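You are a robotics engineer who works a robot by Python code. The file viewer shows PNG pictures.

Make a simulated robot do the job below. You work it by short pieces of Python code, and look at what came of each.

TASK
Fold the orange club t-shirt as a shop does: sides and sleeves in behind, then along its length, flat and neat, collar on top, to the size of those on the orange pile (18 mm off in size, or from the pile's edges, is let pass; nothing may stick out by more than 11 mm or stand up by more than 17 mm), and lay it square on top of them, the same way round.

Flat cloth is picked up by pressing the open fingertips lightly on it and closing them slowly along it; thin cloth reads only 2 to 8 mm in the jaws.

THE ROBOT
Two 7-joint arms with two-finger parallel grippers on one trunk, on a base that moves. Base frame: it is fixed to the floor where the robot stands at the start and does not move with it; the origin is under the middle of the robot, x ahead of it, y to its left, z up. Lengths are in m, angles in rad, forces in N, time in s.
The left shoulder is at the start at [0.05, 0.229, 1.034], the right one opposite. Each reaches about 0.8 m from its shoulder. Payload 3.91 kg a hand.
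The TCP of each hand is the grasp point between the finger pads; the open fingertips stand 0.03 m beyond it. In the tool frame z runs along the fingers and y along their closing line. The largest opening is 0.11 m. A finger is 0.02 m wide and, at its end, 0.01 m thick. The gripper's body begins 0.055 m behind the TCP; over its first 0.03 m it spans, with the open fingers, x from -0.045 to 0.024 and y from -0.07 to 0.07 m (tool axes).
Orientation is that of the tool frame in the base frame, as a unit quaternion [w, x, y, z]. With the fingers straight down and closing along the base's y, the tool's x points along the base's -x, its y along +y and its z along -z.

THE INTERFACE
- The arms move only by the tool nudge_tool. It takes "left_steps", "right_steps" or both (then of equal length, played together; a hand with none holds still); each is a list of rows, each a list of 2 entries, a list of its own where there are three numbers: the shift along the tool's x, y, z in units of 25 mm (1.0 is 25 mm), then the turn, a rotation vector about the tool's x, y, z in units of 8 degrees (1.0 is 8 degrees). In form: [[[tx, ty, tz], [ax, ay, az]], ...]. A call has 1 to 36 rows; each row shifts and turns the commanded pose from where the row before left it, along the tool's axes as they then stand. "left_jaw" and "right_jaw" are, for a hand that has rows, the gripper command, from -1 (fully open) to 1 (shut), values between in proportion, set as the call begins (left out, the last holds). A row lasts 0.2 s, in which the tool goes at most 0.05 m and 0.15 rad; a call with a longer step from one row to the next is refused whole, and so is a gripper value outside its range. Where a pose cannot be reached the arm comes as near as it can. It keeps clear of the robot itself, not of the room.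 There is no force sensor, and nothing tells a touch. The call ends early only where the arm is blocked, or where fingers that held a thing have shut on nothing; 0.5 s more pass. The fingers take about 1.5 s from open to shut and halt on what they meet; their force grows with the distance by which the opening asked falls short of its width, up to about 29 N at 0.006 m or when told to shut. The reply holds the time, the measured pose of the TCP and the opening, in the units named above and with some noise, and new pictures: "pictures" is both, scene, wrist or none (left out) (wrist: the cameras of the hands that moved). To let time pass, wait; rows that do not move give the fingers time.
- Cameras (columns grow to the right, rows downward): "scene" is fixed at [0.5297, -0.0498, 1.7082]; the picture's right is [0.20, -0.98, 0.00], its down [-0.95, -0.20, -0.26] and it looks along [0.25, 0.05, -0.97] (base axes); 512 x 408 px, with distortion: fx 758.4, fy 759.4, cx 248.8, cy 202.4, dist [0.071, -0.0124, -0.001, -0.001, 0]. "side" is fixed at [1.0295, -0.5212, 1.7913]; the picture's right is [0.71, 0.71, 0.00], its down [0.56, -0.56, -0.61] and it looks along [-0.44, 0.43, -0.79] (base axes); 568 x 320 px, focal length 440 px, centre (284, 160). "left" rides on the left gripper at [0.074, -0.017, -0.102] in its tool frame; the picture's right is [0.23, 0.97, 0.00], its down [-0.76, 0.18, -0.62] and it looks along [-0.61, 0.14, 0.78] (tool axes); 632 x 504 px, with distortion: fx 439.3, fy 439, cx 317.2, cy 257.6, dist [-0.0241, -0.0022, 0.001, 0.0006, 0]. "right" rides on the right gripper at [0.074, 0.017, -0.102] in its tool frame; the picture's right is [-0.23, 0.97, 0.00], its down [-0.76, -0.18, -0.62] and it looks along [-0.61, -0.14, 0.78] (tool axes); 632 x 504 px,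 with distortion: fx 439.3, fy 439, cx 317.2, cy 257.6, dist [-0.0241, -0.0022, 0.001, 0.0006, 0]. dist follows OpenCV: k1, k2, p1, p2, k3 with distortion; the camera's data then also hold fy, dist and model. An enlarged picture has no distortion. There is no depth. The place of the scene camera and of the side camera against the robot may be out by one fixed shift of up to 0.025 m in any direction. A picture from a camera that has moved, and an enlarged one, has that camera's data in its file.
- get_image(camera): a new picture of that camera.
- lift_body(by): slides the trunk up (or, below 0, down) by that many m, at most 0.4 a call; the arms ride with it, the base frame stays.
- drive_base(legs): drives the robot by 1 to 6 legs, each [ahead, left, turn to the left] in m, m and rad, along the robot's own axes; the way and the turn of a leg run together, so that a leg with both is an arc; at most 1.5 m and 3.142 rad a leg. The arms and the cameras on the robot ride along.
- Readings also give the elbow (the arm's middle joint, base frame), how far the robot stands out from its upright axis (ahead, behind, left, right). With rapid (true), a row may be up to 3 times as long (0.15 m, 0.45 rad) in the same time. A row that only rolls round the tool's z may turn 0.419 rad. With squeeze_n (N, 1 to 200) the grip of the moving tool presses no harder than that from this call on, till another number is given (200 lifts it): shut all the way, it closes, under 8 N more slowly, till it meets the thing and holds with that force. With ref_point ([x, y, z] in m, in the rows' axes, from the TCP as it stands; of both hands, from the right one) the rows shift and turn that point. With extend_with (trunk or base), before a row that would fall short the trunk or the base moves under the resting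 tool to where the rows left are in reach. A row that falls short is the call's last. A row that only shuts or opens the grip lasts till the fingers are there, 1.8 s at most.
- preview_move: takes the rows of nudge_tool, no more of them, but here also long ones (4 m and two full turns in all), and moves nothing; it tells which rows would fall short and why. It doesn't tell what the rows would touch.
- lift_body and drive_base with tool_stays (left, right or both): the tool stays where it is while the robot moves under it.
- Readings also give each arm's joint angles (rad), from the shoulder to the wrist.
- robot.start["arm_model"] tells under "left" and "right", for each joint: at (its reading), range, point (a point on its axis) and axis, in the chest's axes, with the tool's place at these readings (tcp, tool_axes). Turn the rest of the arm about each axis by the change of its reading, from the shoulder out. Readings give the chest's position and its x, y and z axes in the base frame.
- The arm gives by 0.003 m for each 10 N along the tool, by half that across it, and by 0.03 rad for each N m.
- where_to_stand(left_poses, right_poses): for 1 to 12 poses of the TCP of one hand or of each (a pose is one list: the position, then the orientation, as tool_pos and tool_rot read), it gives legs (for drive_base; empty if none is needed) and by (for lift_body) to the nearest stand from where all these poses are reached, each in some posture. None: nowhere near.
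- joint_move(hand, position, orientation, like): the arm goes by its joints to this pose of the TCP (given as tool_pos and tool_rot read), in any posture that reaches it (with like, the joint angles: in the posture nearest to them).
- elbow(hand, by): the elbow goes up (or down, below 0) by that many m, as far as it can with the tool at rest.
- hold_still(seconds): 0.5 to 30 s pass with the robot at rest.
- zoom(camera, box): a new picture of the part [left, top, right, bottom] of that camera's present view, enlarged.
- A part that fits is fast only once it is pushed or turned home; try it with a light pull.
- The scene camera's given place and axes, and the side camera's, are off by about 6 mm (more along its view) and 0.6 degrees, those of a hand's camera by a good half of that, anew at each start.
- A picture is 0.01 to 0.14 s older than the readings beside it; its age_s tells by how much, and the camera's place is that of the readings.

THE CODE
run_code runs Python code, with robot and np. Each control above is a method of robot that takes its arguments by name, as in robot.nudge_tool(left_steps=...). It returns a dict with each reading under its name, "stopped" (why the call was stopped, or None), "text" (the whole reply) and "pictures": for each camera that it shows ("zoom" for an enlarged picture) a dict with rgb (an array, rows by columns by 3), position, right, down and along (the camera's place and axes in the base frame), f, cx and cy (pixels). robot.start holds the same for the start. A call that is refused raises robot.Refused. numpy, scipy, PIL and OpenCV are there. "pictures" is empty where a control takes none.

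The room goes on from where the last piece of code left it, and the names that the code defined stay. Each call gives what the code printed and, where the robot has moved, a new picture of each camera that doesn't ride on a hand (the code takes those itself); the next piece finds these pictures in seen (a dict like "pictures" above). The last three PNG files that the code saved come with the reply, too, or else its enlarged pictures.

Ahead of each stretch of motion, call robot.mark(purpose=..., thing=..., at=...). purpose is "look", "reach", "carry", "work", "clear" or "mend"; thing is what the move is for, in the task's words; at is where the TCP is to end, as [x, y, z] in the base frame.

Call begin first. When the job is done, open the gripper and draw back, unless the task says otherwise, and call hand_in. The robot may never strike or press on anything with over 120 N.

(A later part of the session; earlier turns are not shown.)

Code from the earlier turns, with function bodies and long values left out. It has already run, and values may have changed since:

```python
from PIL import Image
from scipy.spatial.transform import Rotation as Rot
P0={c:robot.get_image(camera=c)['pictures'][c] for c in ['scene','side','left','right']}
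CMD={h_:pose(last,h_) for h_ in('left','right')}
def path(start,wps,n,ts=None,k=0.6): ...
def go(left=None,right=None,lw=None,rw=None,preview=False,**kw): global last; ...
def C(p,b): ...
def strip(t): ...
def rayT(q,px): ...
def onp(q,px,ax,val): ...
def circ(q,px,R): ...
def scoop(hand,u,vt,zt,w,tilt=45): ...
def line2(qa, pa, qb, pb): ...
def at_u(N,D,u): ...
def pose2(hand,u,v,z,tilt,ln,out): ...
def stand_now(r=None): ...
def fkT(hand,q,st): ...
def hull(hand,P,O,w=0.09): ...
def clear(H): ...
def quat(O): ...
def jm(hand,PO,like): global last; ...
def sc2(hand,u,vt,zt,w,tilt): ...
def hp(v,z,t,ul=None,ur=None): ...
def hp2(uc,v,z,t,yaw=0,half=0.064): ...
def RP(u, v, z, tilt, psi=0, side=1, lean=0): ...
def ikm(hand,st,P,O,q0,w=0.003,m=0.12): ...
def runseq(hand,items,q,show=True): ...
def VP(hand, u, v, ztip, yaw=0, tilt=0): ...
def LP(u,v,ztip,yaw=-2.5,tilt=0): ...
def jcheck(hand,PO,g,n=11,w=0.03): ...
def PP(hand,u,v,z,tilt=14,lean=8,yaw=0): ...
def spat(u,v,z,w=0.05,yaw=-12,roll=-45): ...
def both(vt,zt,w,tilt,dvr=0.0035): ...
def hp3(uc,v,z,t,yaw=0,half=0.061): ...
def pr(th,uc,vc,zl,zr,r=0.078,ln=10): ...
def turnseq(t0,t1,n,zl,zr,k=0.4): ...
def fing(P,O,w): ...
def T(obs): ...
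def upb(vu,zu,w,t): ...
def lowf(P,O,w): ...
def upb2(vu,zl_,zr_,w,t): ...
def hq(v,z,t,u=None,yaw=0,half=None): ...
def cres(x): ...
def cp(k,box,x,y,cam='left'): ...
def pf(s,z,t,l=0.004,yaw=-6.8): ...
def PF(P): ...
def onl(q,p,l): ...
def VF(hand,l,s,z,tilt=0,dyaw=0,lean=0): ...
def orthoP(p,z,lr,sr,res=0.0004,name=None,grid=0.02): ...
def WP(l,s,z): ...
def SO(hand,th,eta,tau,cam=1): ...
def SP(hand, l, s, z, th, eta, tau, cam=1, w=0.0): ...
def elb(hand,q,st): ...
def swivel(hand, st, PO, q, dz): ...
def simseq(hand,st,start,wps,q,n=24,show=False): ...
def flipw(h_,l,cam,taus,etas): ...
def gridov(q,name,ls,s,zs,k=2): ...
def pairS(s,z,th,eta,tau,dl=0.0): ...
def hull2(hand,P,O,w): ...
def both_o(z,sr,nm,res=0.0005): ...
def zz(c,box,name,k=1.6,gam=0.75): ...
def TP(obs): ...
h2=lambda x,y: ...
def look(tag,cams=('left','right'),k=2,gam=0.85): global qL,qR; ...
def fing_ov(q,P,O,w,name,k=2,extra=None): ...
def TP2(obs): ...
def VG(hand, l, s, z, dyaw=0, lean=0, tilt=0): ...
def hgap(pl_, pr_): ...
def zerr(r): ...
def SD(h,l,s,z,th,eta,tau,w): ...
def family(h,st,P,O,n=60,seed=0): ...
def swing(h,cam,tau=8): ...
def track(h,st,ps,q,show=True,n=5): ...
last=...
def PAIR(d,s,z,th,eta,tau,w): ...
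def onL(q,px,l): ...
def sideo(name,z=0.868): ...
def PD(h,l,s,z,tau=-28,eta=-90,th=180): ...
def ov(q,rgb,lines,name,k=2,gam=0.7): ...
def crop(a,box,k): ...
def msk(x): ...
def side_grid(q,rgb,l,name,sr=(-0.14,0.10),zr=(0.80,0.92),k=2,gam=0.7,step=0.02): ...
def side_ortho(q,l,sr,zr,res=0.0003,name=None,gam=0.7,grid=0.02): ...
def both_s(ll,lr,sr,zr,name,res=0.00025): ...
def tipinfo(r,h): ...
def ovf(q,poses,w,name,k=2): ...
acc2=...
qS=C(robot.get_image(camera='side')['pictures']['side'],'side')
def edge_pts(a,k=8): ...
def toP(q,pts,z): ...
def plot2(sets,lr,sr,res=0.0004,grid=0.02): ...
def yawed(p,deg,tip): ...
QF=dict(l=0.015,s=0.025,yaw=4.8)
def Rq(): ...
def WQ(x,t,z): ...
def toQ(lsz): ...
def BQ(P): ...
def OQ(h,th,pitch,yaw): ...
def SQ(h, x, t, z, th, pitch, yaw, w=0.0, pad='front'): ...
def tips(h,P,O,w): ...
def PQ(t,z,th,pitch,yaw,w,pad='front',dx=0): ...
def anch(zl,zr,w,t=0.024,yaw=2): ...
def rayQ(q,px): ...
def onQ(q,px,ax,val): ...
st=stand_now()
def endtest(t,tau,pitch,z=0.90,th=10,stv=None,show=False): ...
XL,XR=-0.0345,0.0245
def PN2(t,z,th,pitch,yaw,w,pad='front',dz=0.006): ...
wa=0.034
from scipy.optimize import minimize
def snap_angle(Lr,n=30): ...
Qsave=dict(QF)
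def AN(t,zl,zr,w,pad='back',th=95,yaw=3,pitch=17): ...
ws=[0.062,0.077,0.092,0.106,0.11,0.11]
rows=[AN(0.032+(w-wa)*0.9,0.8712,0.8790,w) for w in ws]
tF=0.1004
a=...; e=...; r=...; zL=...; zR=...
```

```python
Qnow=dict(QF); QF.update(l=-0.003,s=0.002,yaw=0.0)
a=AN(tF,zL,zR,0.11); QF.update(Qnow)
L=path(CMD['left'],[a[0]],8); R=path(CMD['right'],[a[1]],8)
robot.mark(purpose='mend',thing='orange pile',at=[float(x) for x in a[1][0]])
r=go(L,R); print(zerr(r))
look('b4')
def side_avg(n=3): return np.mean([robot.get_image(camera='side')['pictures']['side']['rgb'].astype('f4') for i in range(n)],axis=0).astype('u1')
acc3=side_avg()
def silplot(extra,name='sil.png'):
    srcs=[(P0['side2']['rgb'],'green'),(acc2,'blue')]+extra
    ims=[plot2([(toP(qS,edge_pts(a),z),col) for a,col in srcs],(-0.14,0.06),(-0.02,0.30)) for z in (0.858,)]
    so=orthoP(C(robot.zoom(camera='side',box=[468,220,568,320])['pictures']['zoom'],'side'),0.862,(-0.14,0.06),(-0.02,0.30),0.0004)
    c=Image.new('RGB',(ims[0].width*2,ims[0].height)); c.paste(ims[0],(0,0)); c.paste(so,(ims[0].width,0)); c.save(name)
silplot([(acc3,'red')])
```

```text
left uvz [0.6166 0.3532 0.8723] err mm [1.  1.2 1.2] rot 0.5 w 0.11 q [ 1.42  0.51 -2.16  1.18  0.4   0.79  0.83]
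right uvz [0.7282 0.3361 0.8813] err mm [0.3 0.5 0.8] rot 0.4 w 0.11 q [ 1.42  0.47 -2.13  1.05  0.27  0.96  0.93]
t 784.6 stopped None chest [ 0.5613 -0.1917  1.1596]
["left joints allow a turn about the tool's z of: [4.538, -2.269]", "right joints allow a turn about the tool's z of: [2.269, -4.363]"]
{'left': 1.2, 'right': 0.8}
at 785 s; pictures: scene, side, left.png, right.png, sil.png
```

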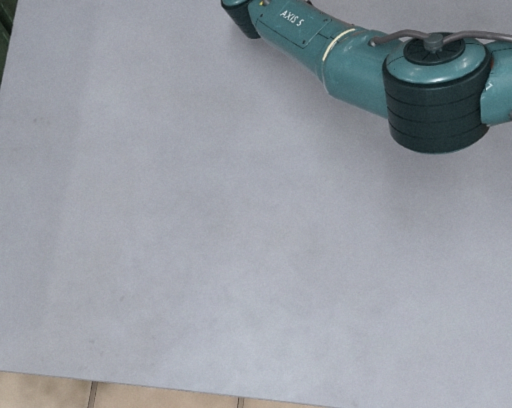

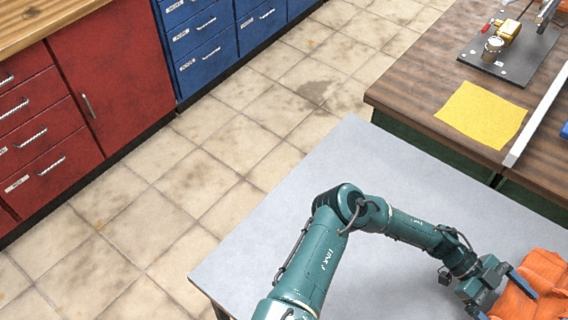

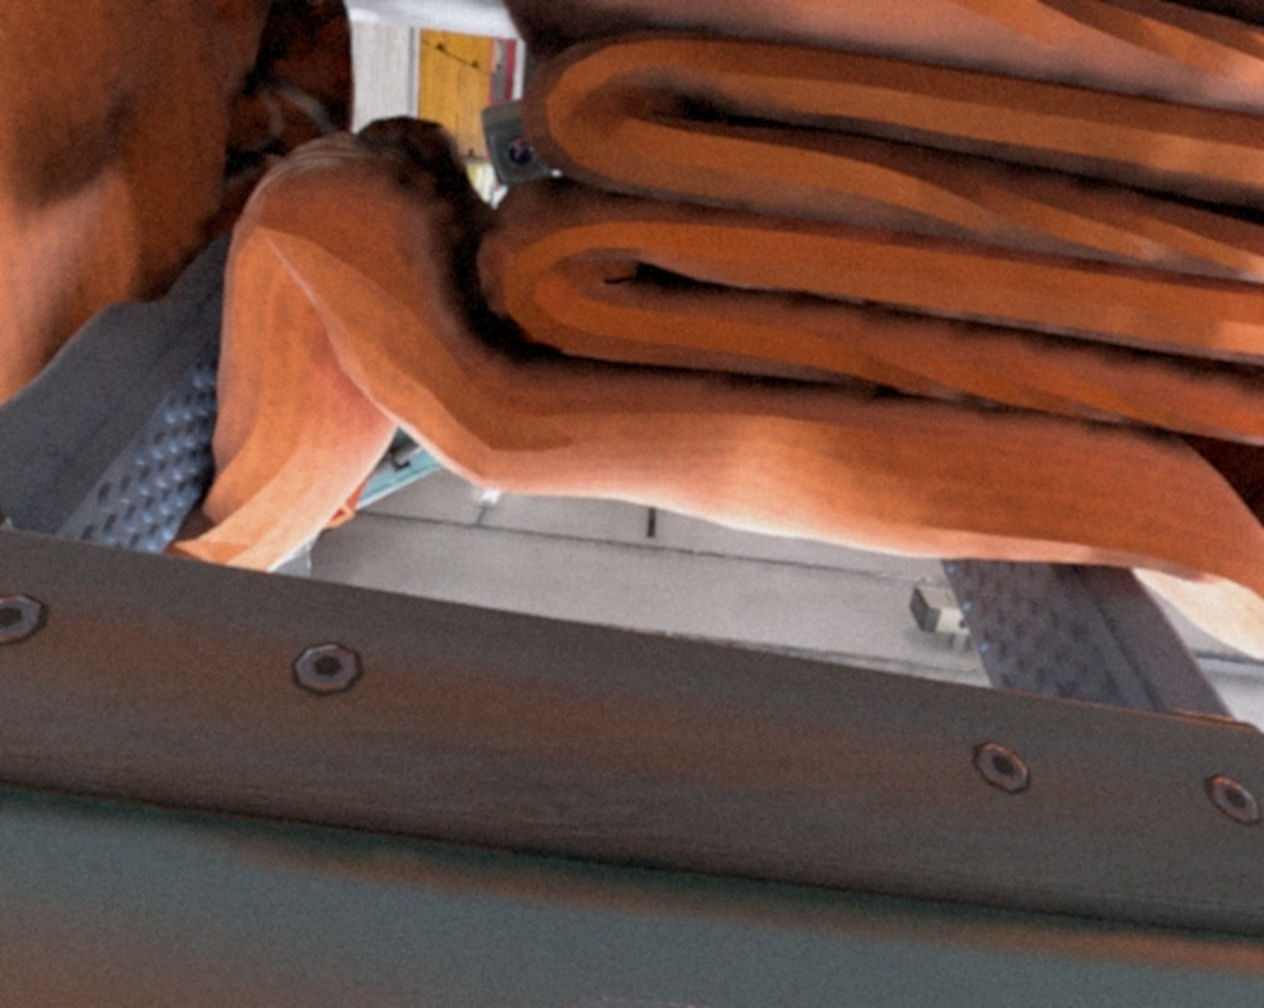

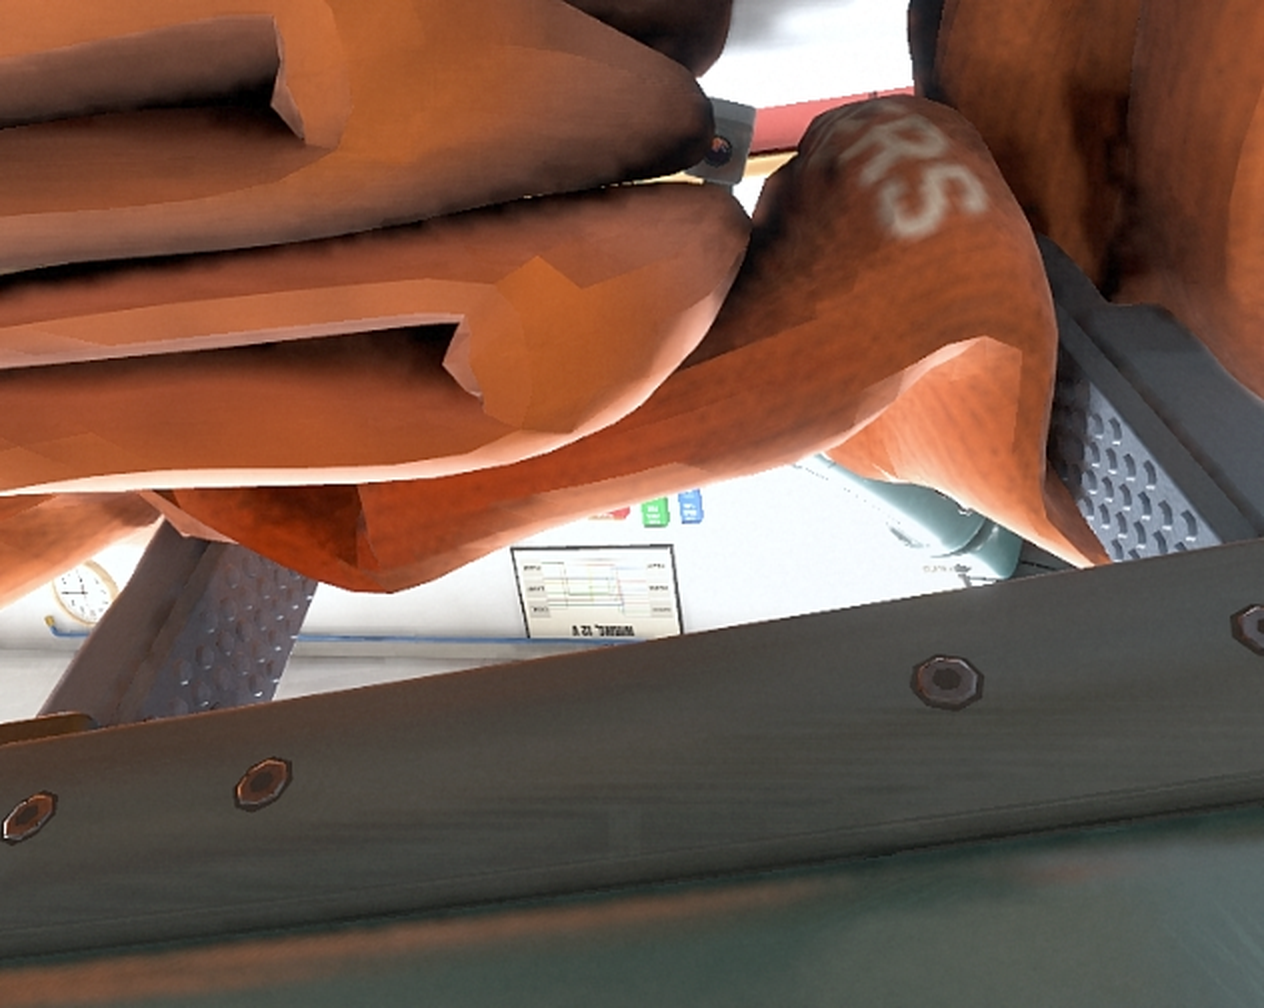

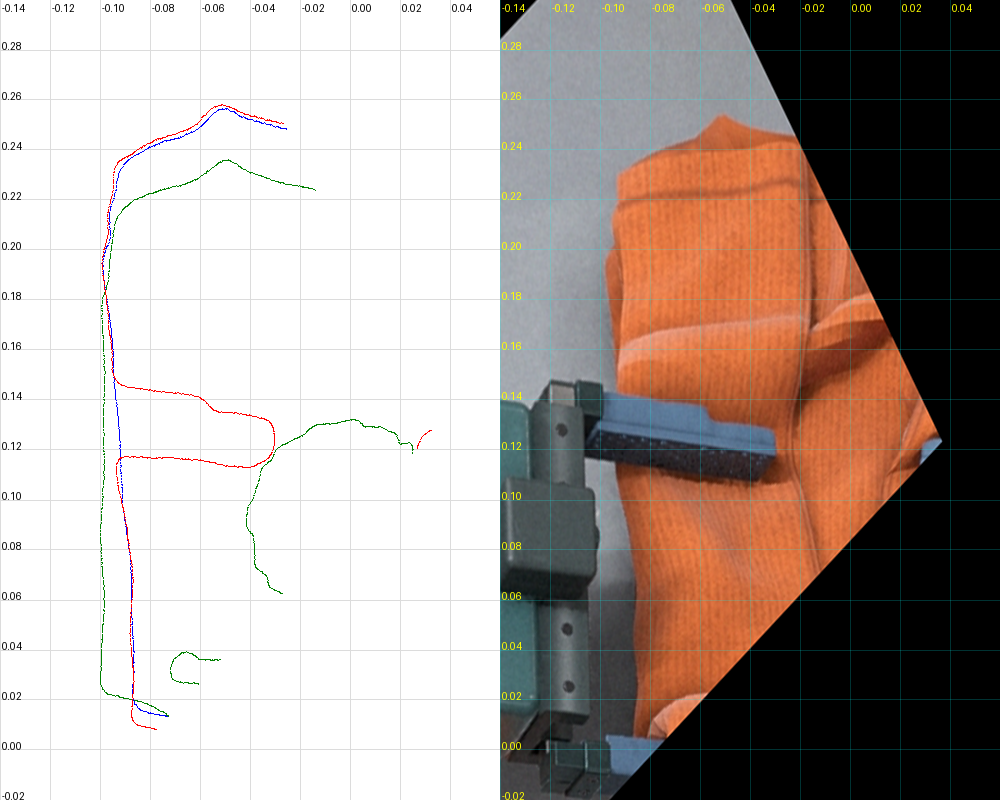

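```python
QF.update(l=0.0145,s=0.0265,yaw=5.0)
def parts(h,P,O,w):
    sy=-0.017 if h=='left' else 0.017
    al=np.array([-0.61,-np.sign(sy)*0.14,0.78]); ri=np.array([-np.sign(sy)*0.23,0.97,0]); dn=np.cross(al,ri)
    cam=[np.array([0.074,sy,-0.102])+a*ri+b*dn+c*al for a in(-.015,.015) for b in(-.017,.017) for c in(-.03,.003)]
    body=[np.array([x,y,z]) for x in(-.024,.024) for y in(-.07,.07) for z in(-.055,-.085)]+[np.array([-.045,y,z]) for y in(-.03,.03) for z in(-.055,-.1)]
    fin=[np.array([x,sg*(w/2+y),z]) for x in(-.01,.01) for sg in(-1,1) for y,z in((0,.03),(.009,.028))]
    f=lambda A:np.array([BQ(P+O@a) for a in A])
    return f(cam),f(body),f(fin)
for th in(40,55,70,85):
    for w in(0.034,0.05,0.11):
        s=''
        for p in(20,24,28,32):
            P,O=SQ('left',-0.034,-0.04,0.8,th,p,0,w,'back'); c,b,f=parts('left',P,O,w); z0=f[:,2].min()
            s+=f' | p{p} cam {c[:,2].min()-z0+0.006:+.3f} body {b[:,2].min()-z0+0.006:+.3f}'
        print(th,w,s)
```

```text
40 0.034  | p20 cam +0.023 body -0.006 | p24 cam +0.033 body +0.000 | p28 cam +0.042 body +0.006 | p32 cam +0.051 body +0.013
40 0.05  | p20 cam +0.029 body -0.000 | p24 cam +0.038 body +0.006 | p28 cam +0.047 body +0.012 | p32 cam +0.056 body +0.018
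40 0.11  | p20 cam +0.051 body +0.022 | p24 cam +0.060 body +0.028 | p28 cam +0.069 body +0.033 | p32 cam +0.077 body +0.039
55 0.034  | p20 cam +0.001 body -0.001 | p24 cam +0.012 body +0.005 | p28 cam +0.024 body +0.011 | p32 cam +0.033 body +0.017
55 0.05  | p20 cam +0.005 body +0.004 | p24 cam +0.017 body +0.010 | p28 cam +0.028 body +0.016 | p32 cam +0.038 body +0.021
55 0.11  | p20 cam +0.022 body +0.020 | p24 cam +0.034 body +0.026 | p28 cam +0.045 body +0.032 | p32 cam +0.054 body +0.038
70 0.034  | p20 cam -0.019 body +0.007 | p24 cam -0.008 body +0.013 | p28 cam +0.005 body +0.019 | p32 cam +0.017 body +0.024
70 0.05  | p20 cam -0.017 body +0.010 | p24 cam -0.005 body +0.016 | p28 cam +0.007 body +0.021 | p32 cam +0.019 body +0.027
70 0.11  | p20 cam -0.007 body +0.020 | p24 cam +0.005 body +0.026 | p28 cam +0.017 body +0.032 | p32 cam +0.029 body +0.037
85 0.034  | p20 cam -0.034 body +0.017 | p24 cam -0.022 body +0.023 | p28 cam -0.010 body +0.029 | p32 cam +0.002 body +0.035
85 0.05  | p20 cam -0.034 body +0.018 | p24 cam -0.022 body +0.024 | p28 cam -0.010 body +0.030 | p32 cam +0.003 body +0.035
85 0.11  | p20 cam -0.031 body +0.021 | p24 cam -0.019 body +0.027 | p28 cam -0.007 body +0.032 | p32 cam +0.005 body +0.038
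at 785 s; pictures: none, as the robot has not moved
```

```python
for h in('left','right'): print(h,tips(h,*CMD[h],0.11))
XC=-0.004
def PP(d,t,z,th,pitch,yaw,w,pad='front',dz=0.005): return SQ('left',XC-d,t,z,th,pitch,yaw,w,pad),SQ('right',XC+d,t,z+dz,th,pitch,yaw,w,pad)
def pile_gap(h,P,O,w):
    sy=-0.017 if h=='left' else 0.017
    pts=[[x,y,z] for x in(-.024,0,.024) for y in np.linspace(-.07,.07,8) for z in(-.055,-.07,-.085)]+[[-.045,y,z] for y in(-.03,0,.03) for z in(-.055,-.1)]
    pts+=[[0.074+a,sy+b,-0.102+c] for a in(-.016,.016) for b in(-.016,.016) for c in(-.025,.008)]
    pts+=[[x,sg*(w/2+y),z] for x in(-.01,.01) for sg in(-1,1) for z in(.03,0,-.03,-.055) for y in(0,.01 if z>0 else .016)]
    A=np.array([BQ(P+O@np.array(p)) for p in pts])
    t0=-0.01+0.018*np.clip(np.abs(A[:,0])/0.1,0,1)**2
    d=np.c_[np.abs(A[:,0])-0.101,t0-A[:,1],A[:,2]-0.857]
    return round(float(np.where(d.max(1)>0,np.linalg.norm(np.maximum(d,0),axis=1),d.max(1)).min()),3),round(float(A[:,2].min()),3)
wa=0.042
p1=PP(0.030,-0.040,0.866,118,16,1,0.11)
rows=[PP(0.030,-0.048,0.868,126,16,0,0.083),PP(0.030,-0.056,0.869,133,16,-1,0.068),PP(0.030,-0.064,0.870,138,16,-2,0.053),PP(0.030,-0.072,0.870,139,16,-3,wa),PP(0.030,-0.079,0.870,136,17,-3,wa)]
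wp=[PP(0.030,-0.087,0.868,105,20,-4,wa),PP(0.030,-0.086,0.858,72,24,-5,wa),PP(0.038,-0.044,0.8245,52,25,-6,wa,'back')]
opn=PP(0.038,-0.044,0.817,52,20,-6,0.11,'back'); low=PP(0.038,-0.044,0.816,52,25,-6,wa,'back')
for p,w in [(p1,0.11)]+[(q,wa) for q in rows[3:]+wp+[low]]+[(opn,0.11)]:
    print(tips('left',*p[0],w),pile_gap('left',*p[0],w),pile_gap('right',*p[1],w),hgap(*p),'fin',parts('left',*p[0],w)[2][:,2].min().round(3))
L1=path(CMD['left'],[p1[0]],4,k=0.2); R1=path(CMD['right'],[p1[1]],4,k=0.2)
L2=[p[0] for p in rows]+path(rows[-1][0],[p[0] for p in wp],16,k=0.3); R2=[p[1] for p in rows]+path(rows[-1][1],[p[1] for p in wp],16,k=0.3)
pv=go(L1+L2+[opn[0]],R1+R2+[opn[1]],preview=True)
for X in(L1,R1,L2,R2): print(round(max((Rot.from_matrix(a[1]).inv()*Rot.from_matrix(b[1])).magnitude() for a,b in zip(X,X[1:])),3),end=' ')
st=stand_now()
for h,i in(('left',0),('right',1)):
    print(h); track(h,st,[CMD[h],p1[i],wp[0][i],wp[2][i],opn[i]],np.array(last[h+'_joint angles']))
```

```text
left [array([-0.0519, -0.0292,  0.8576]), array([-0.0452,  0.0801,  0.8672])]
right [array([0.0136, 0.075 , 0.8765]), array([ 0.0012, -0.0339,  0.8669])]
[array([-0.034, -0.04 ,  0.866]), array([-0.021 ,  0.0564,  0.9173])] (0.028, 0.835) (0.027, 0.84) 0.036 fin 0.854
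[array([-0.034, -0.072,  0.87 ]), array([-0.0238, -0.0453,  0.9007])] (0.047, 0.839) (0.051, 0.844) 0.035 fin 0.858
[array([-0.034, -0.079,  0.87 ]), array([-0.0236, -0.0507,  0.8993])] (0.05, 0.839) (0.053, 0.844) 0.034 fin 0.858
[array([-0.034, -0.087,  0.868]), array([-0.0273, -0.047 ,  0.8787])] (0.03, 0.826) (0.032, 0.831) 0.039 fin 0.857
[array([-0.034, -0.086,  0.858]), array([-0.0363, -0.0461,  0.845 ])] (0.017, 0.825) (0.015, 0.83) 0.052 fin 0.834
[array([-0.0335, -0.0764,  0.8498]), array([-0.042 , -0.044 ,  0.8245])] (0.016, 0.812) (0.01, 0.817) 0.05 fin 0.813
[array([-0.0335, -0.0764,  0.8413]), array([-0.042, -0.044,  0.816])] (0.016, 0.803) (0.009, 0.808) 0.05 fin 0.805
[array([-0.0265, -0.1298,  0.884 ]), array([-0.042, -0.044,  0.817])] (0.021, 0.804) (0.019, 0.809) 0.047 fin 0.805
every row is in reach
0.109 0.126 0.127 0.127 left
     0.0 [ 1.42  0.59 -2.03  1.39  0.32  0.59  0.47] elb [0.24 0.19 1.11]
     0.0 [ 1.48  0.65 -2.14  1.63  0.34  0.48  0.6 ] elb [0.23 0.19 1.12]
     0.0 [ 1.59  0.49 -2.42  1.53  0.64  0.57  1.4 ] elb [0.27 0.2  1.15]
     0.0 [ 1.54  0.57 -2.34  1.63  0.66  0.55  1.29] elb [0.25 0.2  1.14]
right
     0.0 [ 1.43  0.49 -2.07  1.    0.15  1.12  0.59] elb [0.98 0.06 1.11]
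     0.0 [ 1.51  0.62 -2.2   1.34  0.11  0.99  0.74] elb [1.01 0.03 1.13]
     0.0 [ 1.58  0.47 -2.45  1.22  0.3   1.04  1.59] elb [0.98 0.06 1.15]
     0.0 [ 1.58  0.55 -2.42  1.34  0.32  1.03  1.52] elb [1.   0.05 1.15]
at 785 s; pictures: scene, side
```

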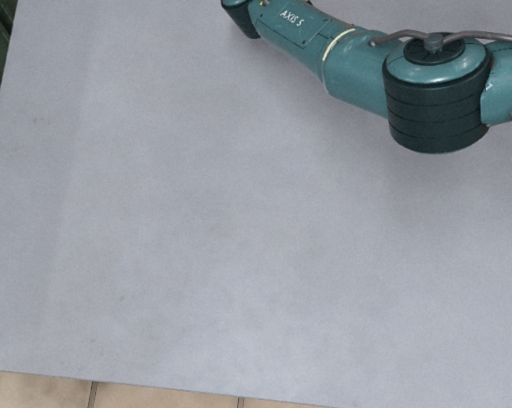

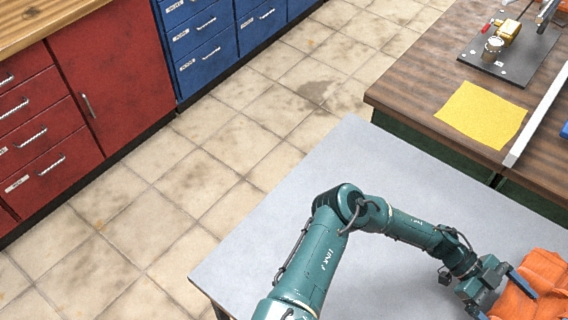

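```python
d0=WQ(0.010,-0.002,0)-WQ(0,0,0)
s0=[(CMD[h][0]+d0,CMD[h][1]) for h in('left','right')]
wp[2]=PP(0.038,-0.045,0.8235,52,26.5,-6,wa,'back')
L1=path(CMD['left'],[s0[0]],2,k=0)+path(s0[0],[p1[0]],4,k=0.1); R1=path(CMD['right'],[s0[1]],2,k=0)+path(s0[1],[p1[1]],4,k=0.1)
L2=[p[0] for p in rows]+path(rows[-1][0],[p[0] for p in wp],16,k=0.3); R2=[p[1] for p in rows]+path(rows[-1][1],[p[1] for p in wp],16,k=0.3)
robot.mark(purpose='mend',thing='orange club t-shirt',at=[float(x) for x in wp[-1][1][0]])
r=go(L1,R1)
r=go(L2,R2,lw=wa,rw=wa); print(zerr(r))
look('b5')
silplot([(side_avg(),'red')])
```

```text
left uvz [0.6356 0.3328 0.8998] err mm [ 0.2  0.7 -0.1] rot 0.4 w 0.11 q [ 1.42  0.59 -2.03  1.39  0.3   0.59  0.49]
right uvz [0.7396 0.3272 0.9047] err mm [-0.3  1.1 -0.2] rot 0.2 w 0.11 q [ 1.41  0.48 -2.05  0.99  0.13  1.12  0.6 ]
t 786.6 stopped None chest [ 0.5615 -0.1913  1.1594]
["left joints allow a turn about the tool's z of: [4.363, -2.793]", "right joints allow a turn about the tool's z of: [2.618, -4.014]"]
left uvz [0.6244 0.2668 0.8491] err mm [ 0.5  0.2 -0.4] rot 0.1 w 0.0423 q [ 1.55  0.54 -2.31  1.55  0.44  0.51  1.56]
right uvz [0.743  0.2605 0.8542] err mm [-0.8  0.9 -0.3] rot 0.2 w 0.0423 q [ 1.48  0.56 -2.2   1.24  0.    0.99  1.79]
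t 791.4 stopped None chest [ 0.5614 -0.1913  1.1578]
["left joints allow a turn about the tool's z of: [5.585, -1.571]", "right joints allow a turn about the tool's z of: [1.396, -5.236]"]
{'left': -0.4, 'right': -0.3}
at 797 s; pictures: scene, side, left.png, right.png, sil.png
```

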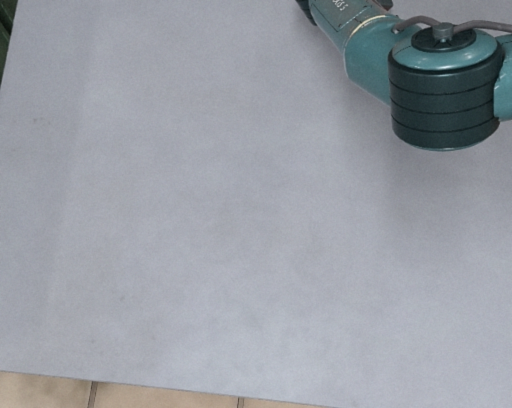

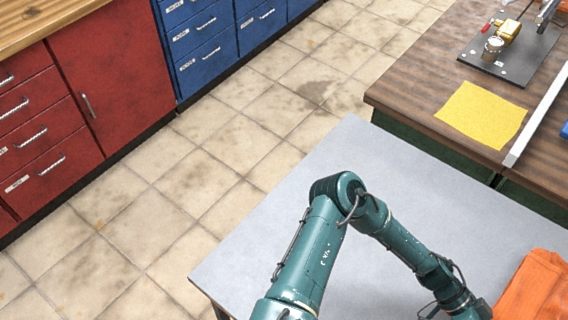

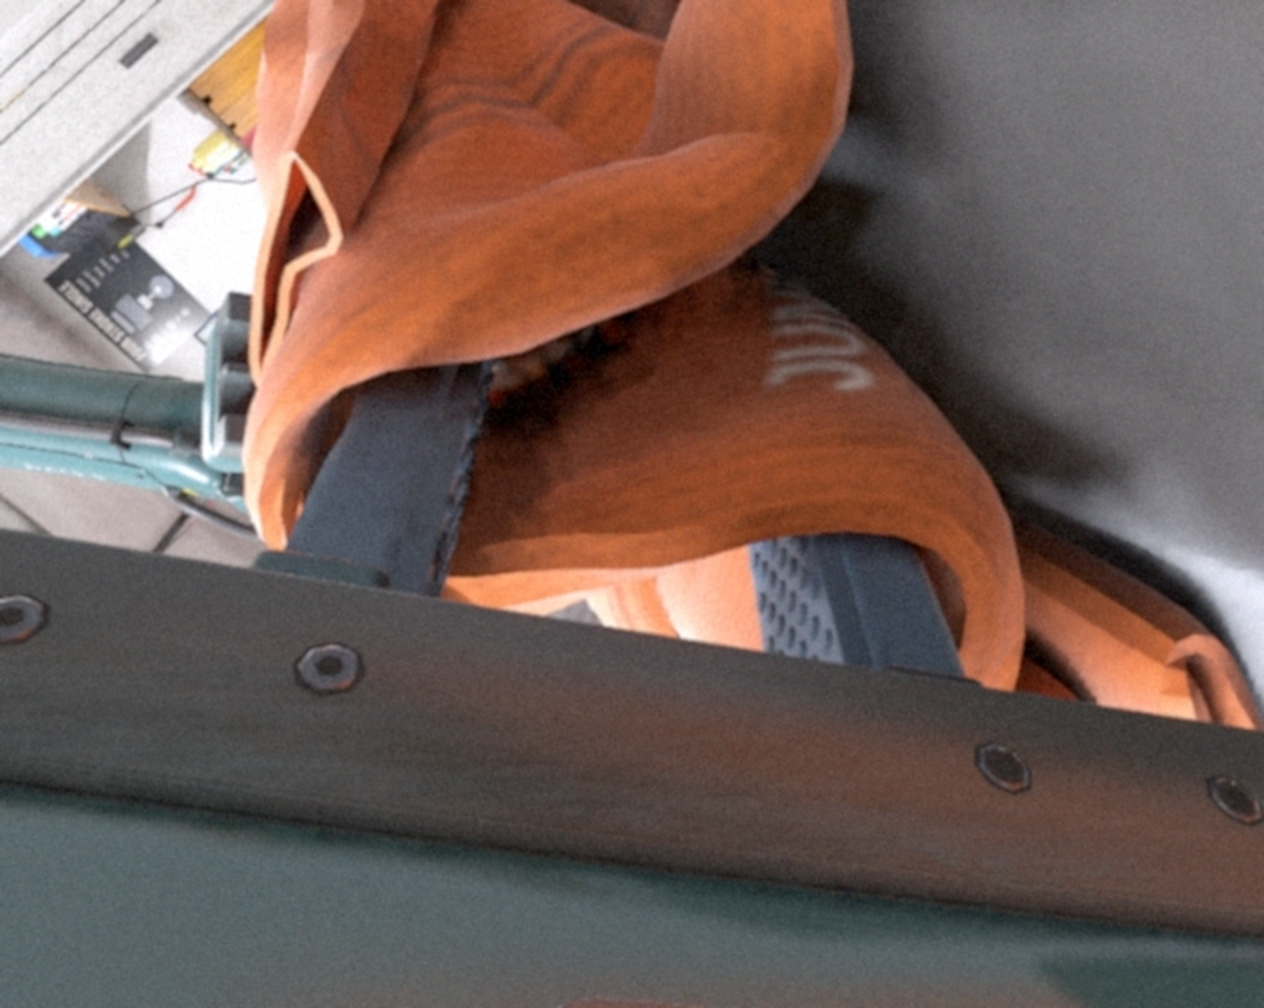

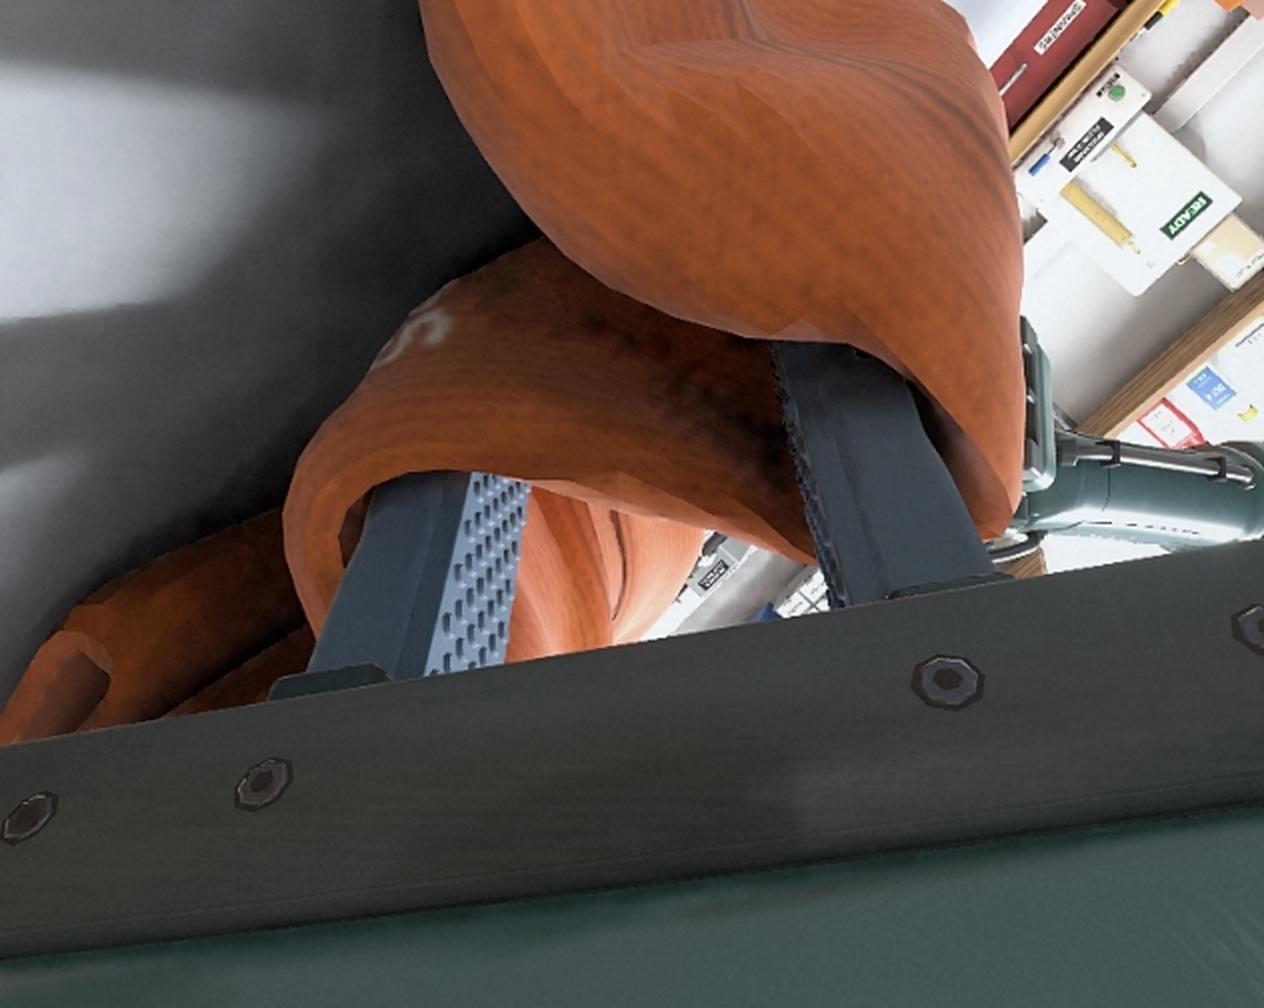

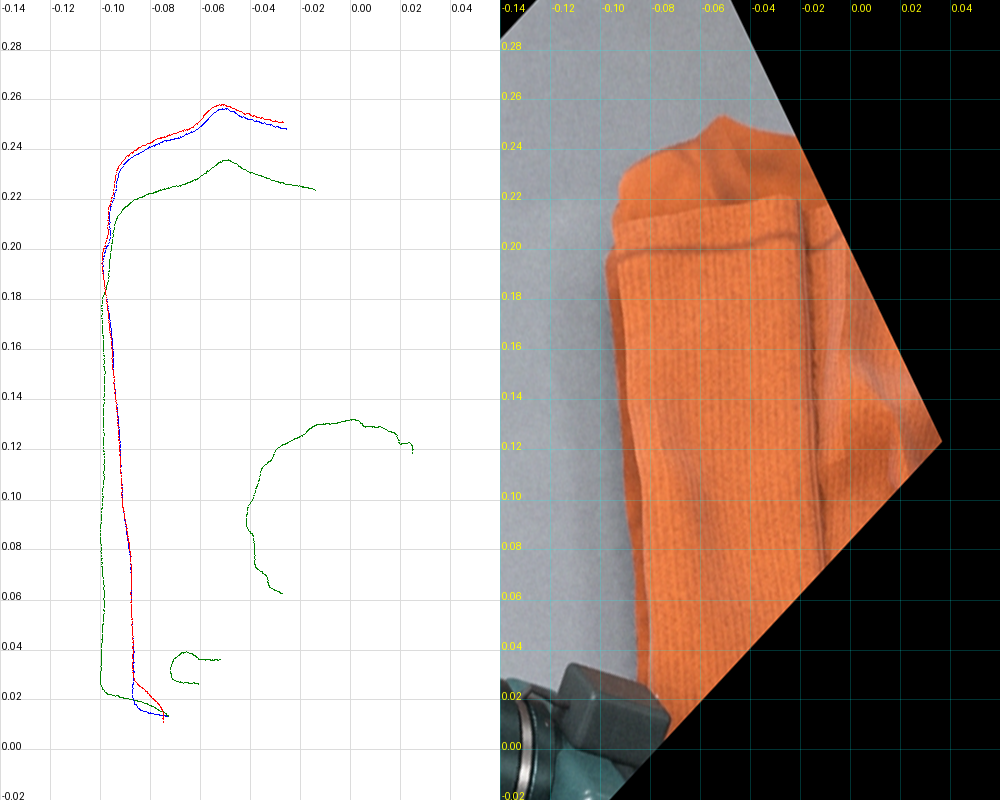

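```python
def TA(zl,zr,w,pitch=26.5,t=-0.043): return SQ('left',XC-0.038,t,zl,52,pitch,-6,w,'back'),SQ('right',XC+0.038,t,zr,52,pitch,-6,w,'back')
zL,zR=0.8155,0.820
a=TA(zL,zR,wa); print(parts('left',*a[0],wa)[2][:,2].min(),parts('left',*a[0],wa)[1][:,2].min())
r=go(path(CMD['left'],[a[0]],3),path(CMD['right'],[a[1]],3)); e=zerr(r); print(zL,zR,e)
for i in range(3):
    dl=0.0022 if e['left']<0.3 else (0.001 if e['left']<1.0 else 0); dr=0.0022 if e['right']<0.3 else (0.001 if e['right']<1.0 else 0)
    if dl==0 and dr==0: break
    zL-=dl; zR-=dr; a=TA(zL,zR,wa); r=go([a[0]],[a[1]]); e=zerr(r); print(round(zL,4),round(zR,4),e)
print(parts('left',*a[0],wa)[1][:,2].min(),parts('right',*a[1],wa)[1][:,2].min())
look('b6')
```

```text
0.8043523323408299 0.8080758922750177
left uvz [0.6244 0.2688 0.8414] err mm [ 0.4  0.2 -0.1] rot 0.1 w 0.0423 q [ 1.53  0.53 -2.31  1.52  0.44  0.52  1.56]
right uvz [0.7431 0.2623 0.8461] err mm [-0.8  0.7  0.1] rot 0.2 w 0.0421 q [ 1.46  0.55 -2.2   1.21  0.    1.    1.78]
t 801.6 stopped None chest [ 0.5613 -0.1913  1.1578]
["left joints allow a turn about the tool's z of: [5.585, -1.745]", "right joints allow a turn about the tool's z of: [1.396, -5.236]"]
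0.8155 0.82 {'left': -0.1, 'right': 0.1}
left uvz [0.6243 0.2687 0.8392] err mm [ 0.3  0.1 -0.1] rot 0.1 w 0.0423 q [ 1.52  0.53 -2.31  1.52  0.44  0.52  1.55]
right uvz [0.7429 0.2625 0.8448] err mm [-1.   0.8  1. ] rot 0.0 w 0.0419 q [ 1.45  0.55 -2.2   1.2   0.    1.    1.77]
t 802.7 stopped None chest [ 0.5612 -0.1915  1.1578]
["left joints allow a turn about the tool's z of: [5.585, -1.745]", "right joints allow a turn about the tool's z of: [1.396, -5.236]"]
0.8133 0.8178 {'left': -0.1, 'right': 1.0}
left uvz [0.6244 0.2686 0.838 ] err mm [0.4 0.  0.9] rot 0.2 w 0.0421 q [ 1.52  0.53 -2.3   1.51  0.44  0.52  1.55]
right uvz [0.7429 0.2625 0.8448] err mm [-1.   0.8  1. ] rot 0.2 w 0.0419 q [ 1.45  0.55 -2.2   1.2   0.    1.    1.77]
t 803.4 stopped None chest [ 0.5611 -0.1916  1.1578]
["left joints allow a turn about the tool's z of: [5.585, -1.745]", "right joints allow a turn about the tool's z of: [1.396, -5.236]"]
0.8111 0.8178 {'left': 0.9, 'right': 1.0}
left uvz [0.6244 0.2685 0.8375] err mm [ 0.4 -0.1  1.4] rot 0.3 w 0.0419 q [ 1.51  0.53 -2.3   1.51  0.43  0.52  1.55]
right uvz [0.7429 0.2624 0.8448] err mm [-1.   0.7  1. ] rot 0.2 w 0.0419 q [ 1.45  0.55 -2.2   1.2   0.    1.    1.77]
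t 804.1 stopped None chest [ 0.5611 -0.1917  1.1578]
["left joints allow a turn about the tool's z of: [5.585, -1.745]", "right joints allow a turn about the tool's z of: [1.396, -5.236]"]
0.8101 0.8178 {'left': 1.4, 'right': 1.0}
0.8026758922750177 0.8103758922750177
at 804 s; pictures: scene, side, left.png, right.png
```

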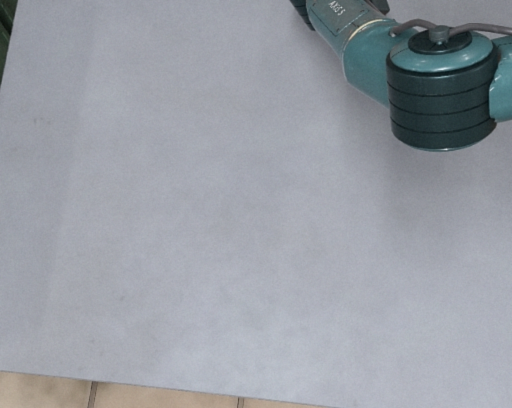

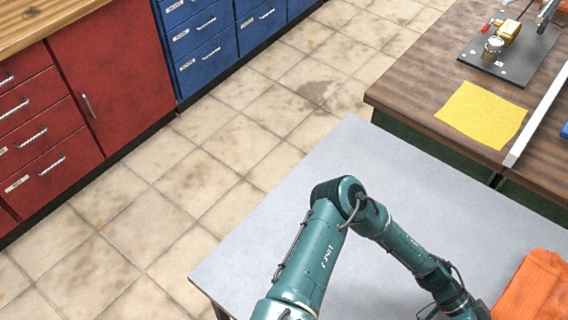

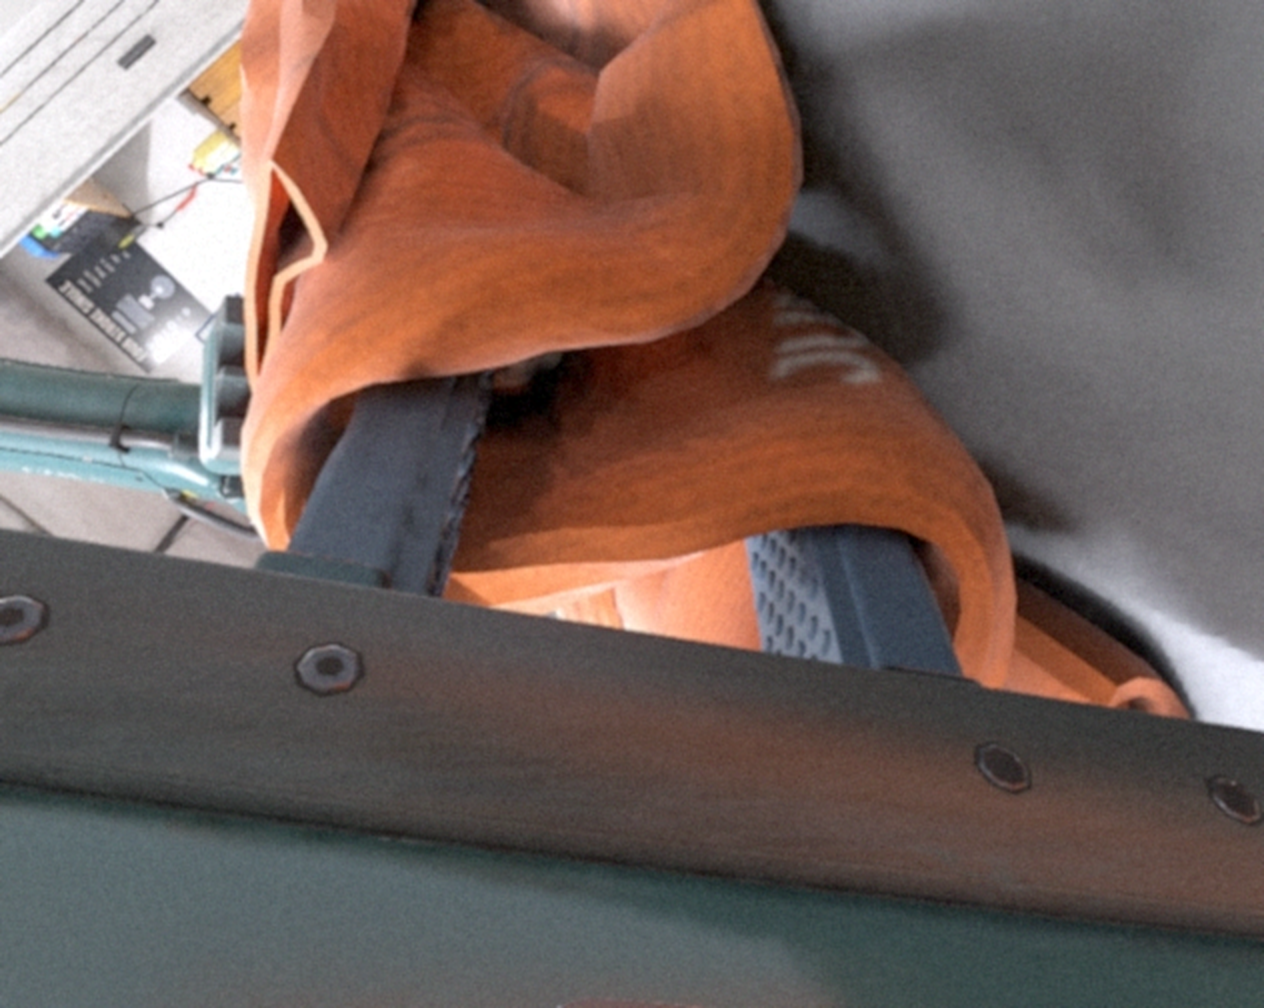

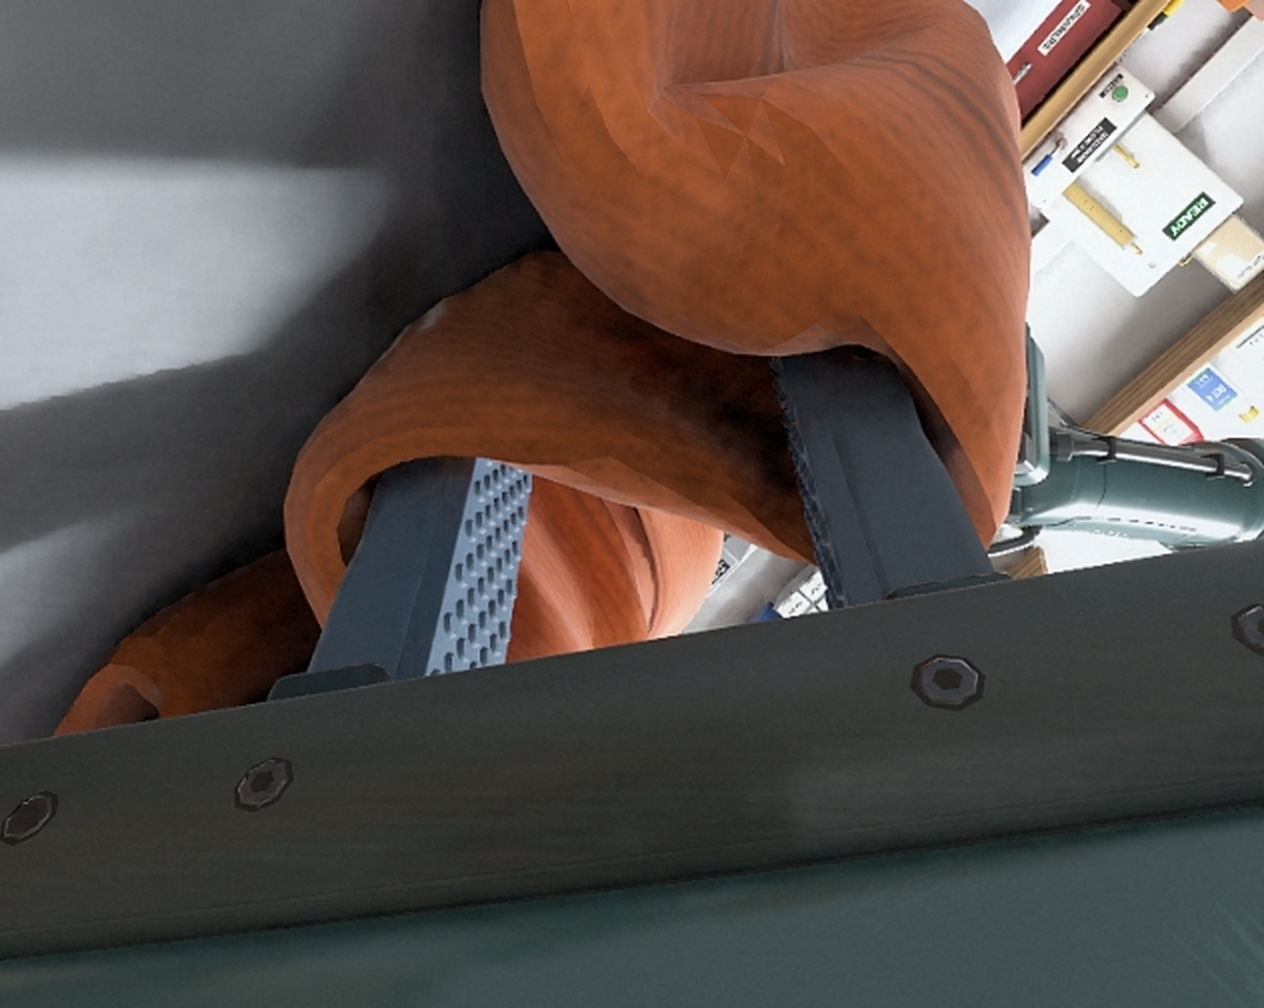

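```python
ws=[(0.072,25),(0.087,23.5),(0.101,22),(0.11,21),(0.11,21)]
rows=[TA(zL+0.0003*(i>1),zR-0.0002,w,p) for i,(w,p) in enumerate(ws)]
print(tips('left',*rows[-1][0],0.11),hgap(*rows[-1]),[parts('left',*x[0],w[0])[2][:,2].min().round(4) for x,w in zip(rows,ws)])
r=go([p[0] for p in rows],[p[1] for p in rows],lw=0.11,rw=0.11); print(zerr(r))
look('b7')
silplot([(side_avg(1),'red')])
```

```text
[array([-0.0252, -0.1287,  0.8773]), array([-0.042 , -0.043 ,  0.8104])] 0.045 [np.float64(0.7988), np.float64(0.7986), np.float64(0.7987), np.float64(0.7986), np.float64(0.7986)]
left uvz [0.6254 0.2416 0.8562] err mm [ 0.3 -0.3  1.6] rot 0.5 w 0.1095 q [ 1.47  0.61 -2.22  1.62  0.44  0.5   1.45]
right uvz [0.7391 0.2354 0.8633] err mm [-0.6  0.1  1.5] rot 0.2 w 0.1097 q [ 1.45  0.64 -2.16  1.34  0.03  0.99  1.71]
t 805.7 stopped None chest [ 0.5611 -0.1918  1.1578]
["left joints allow a turn about the tool's z of: [5.585, -1.92]", "right joints allow a turn about the tool's z of: [1.571, -5.236]"]
{'left': 1.6, 'right': 1.5}
at 807 s; pictures: scene, side, left.png, right.png, sil.png
```

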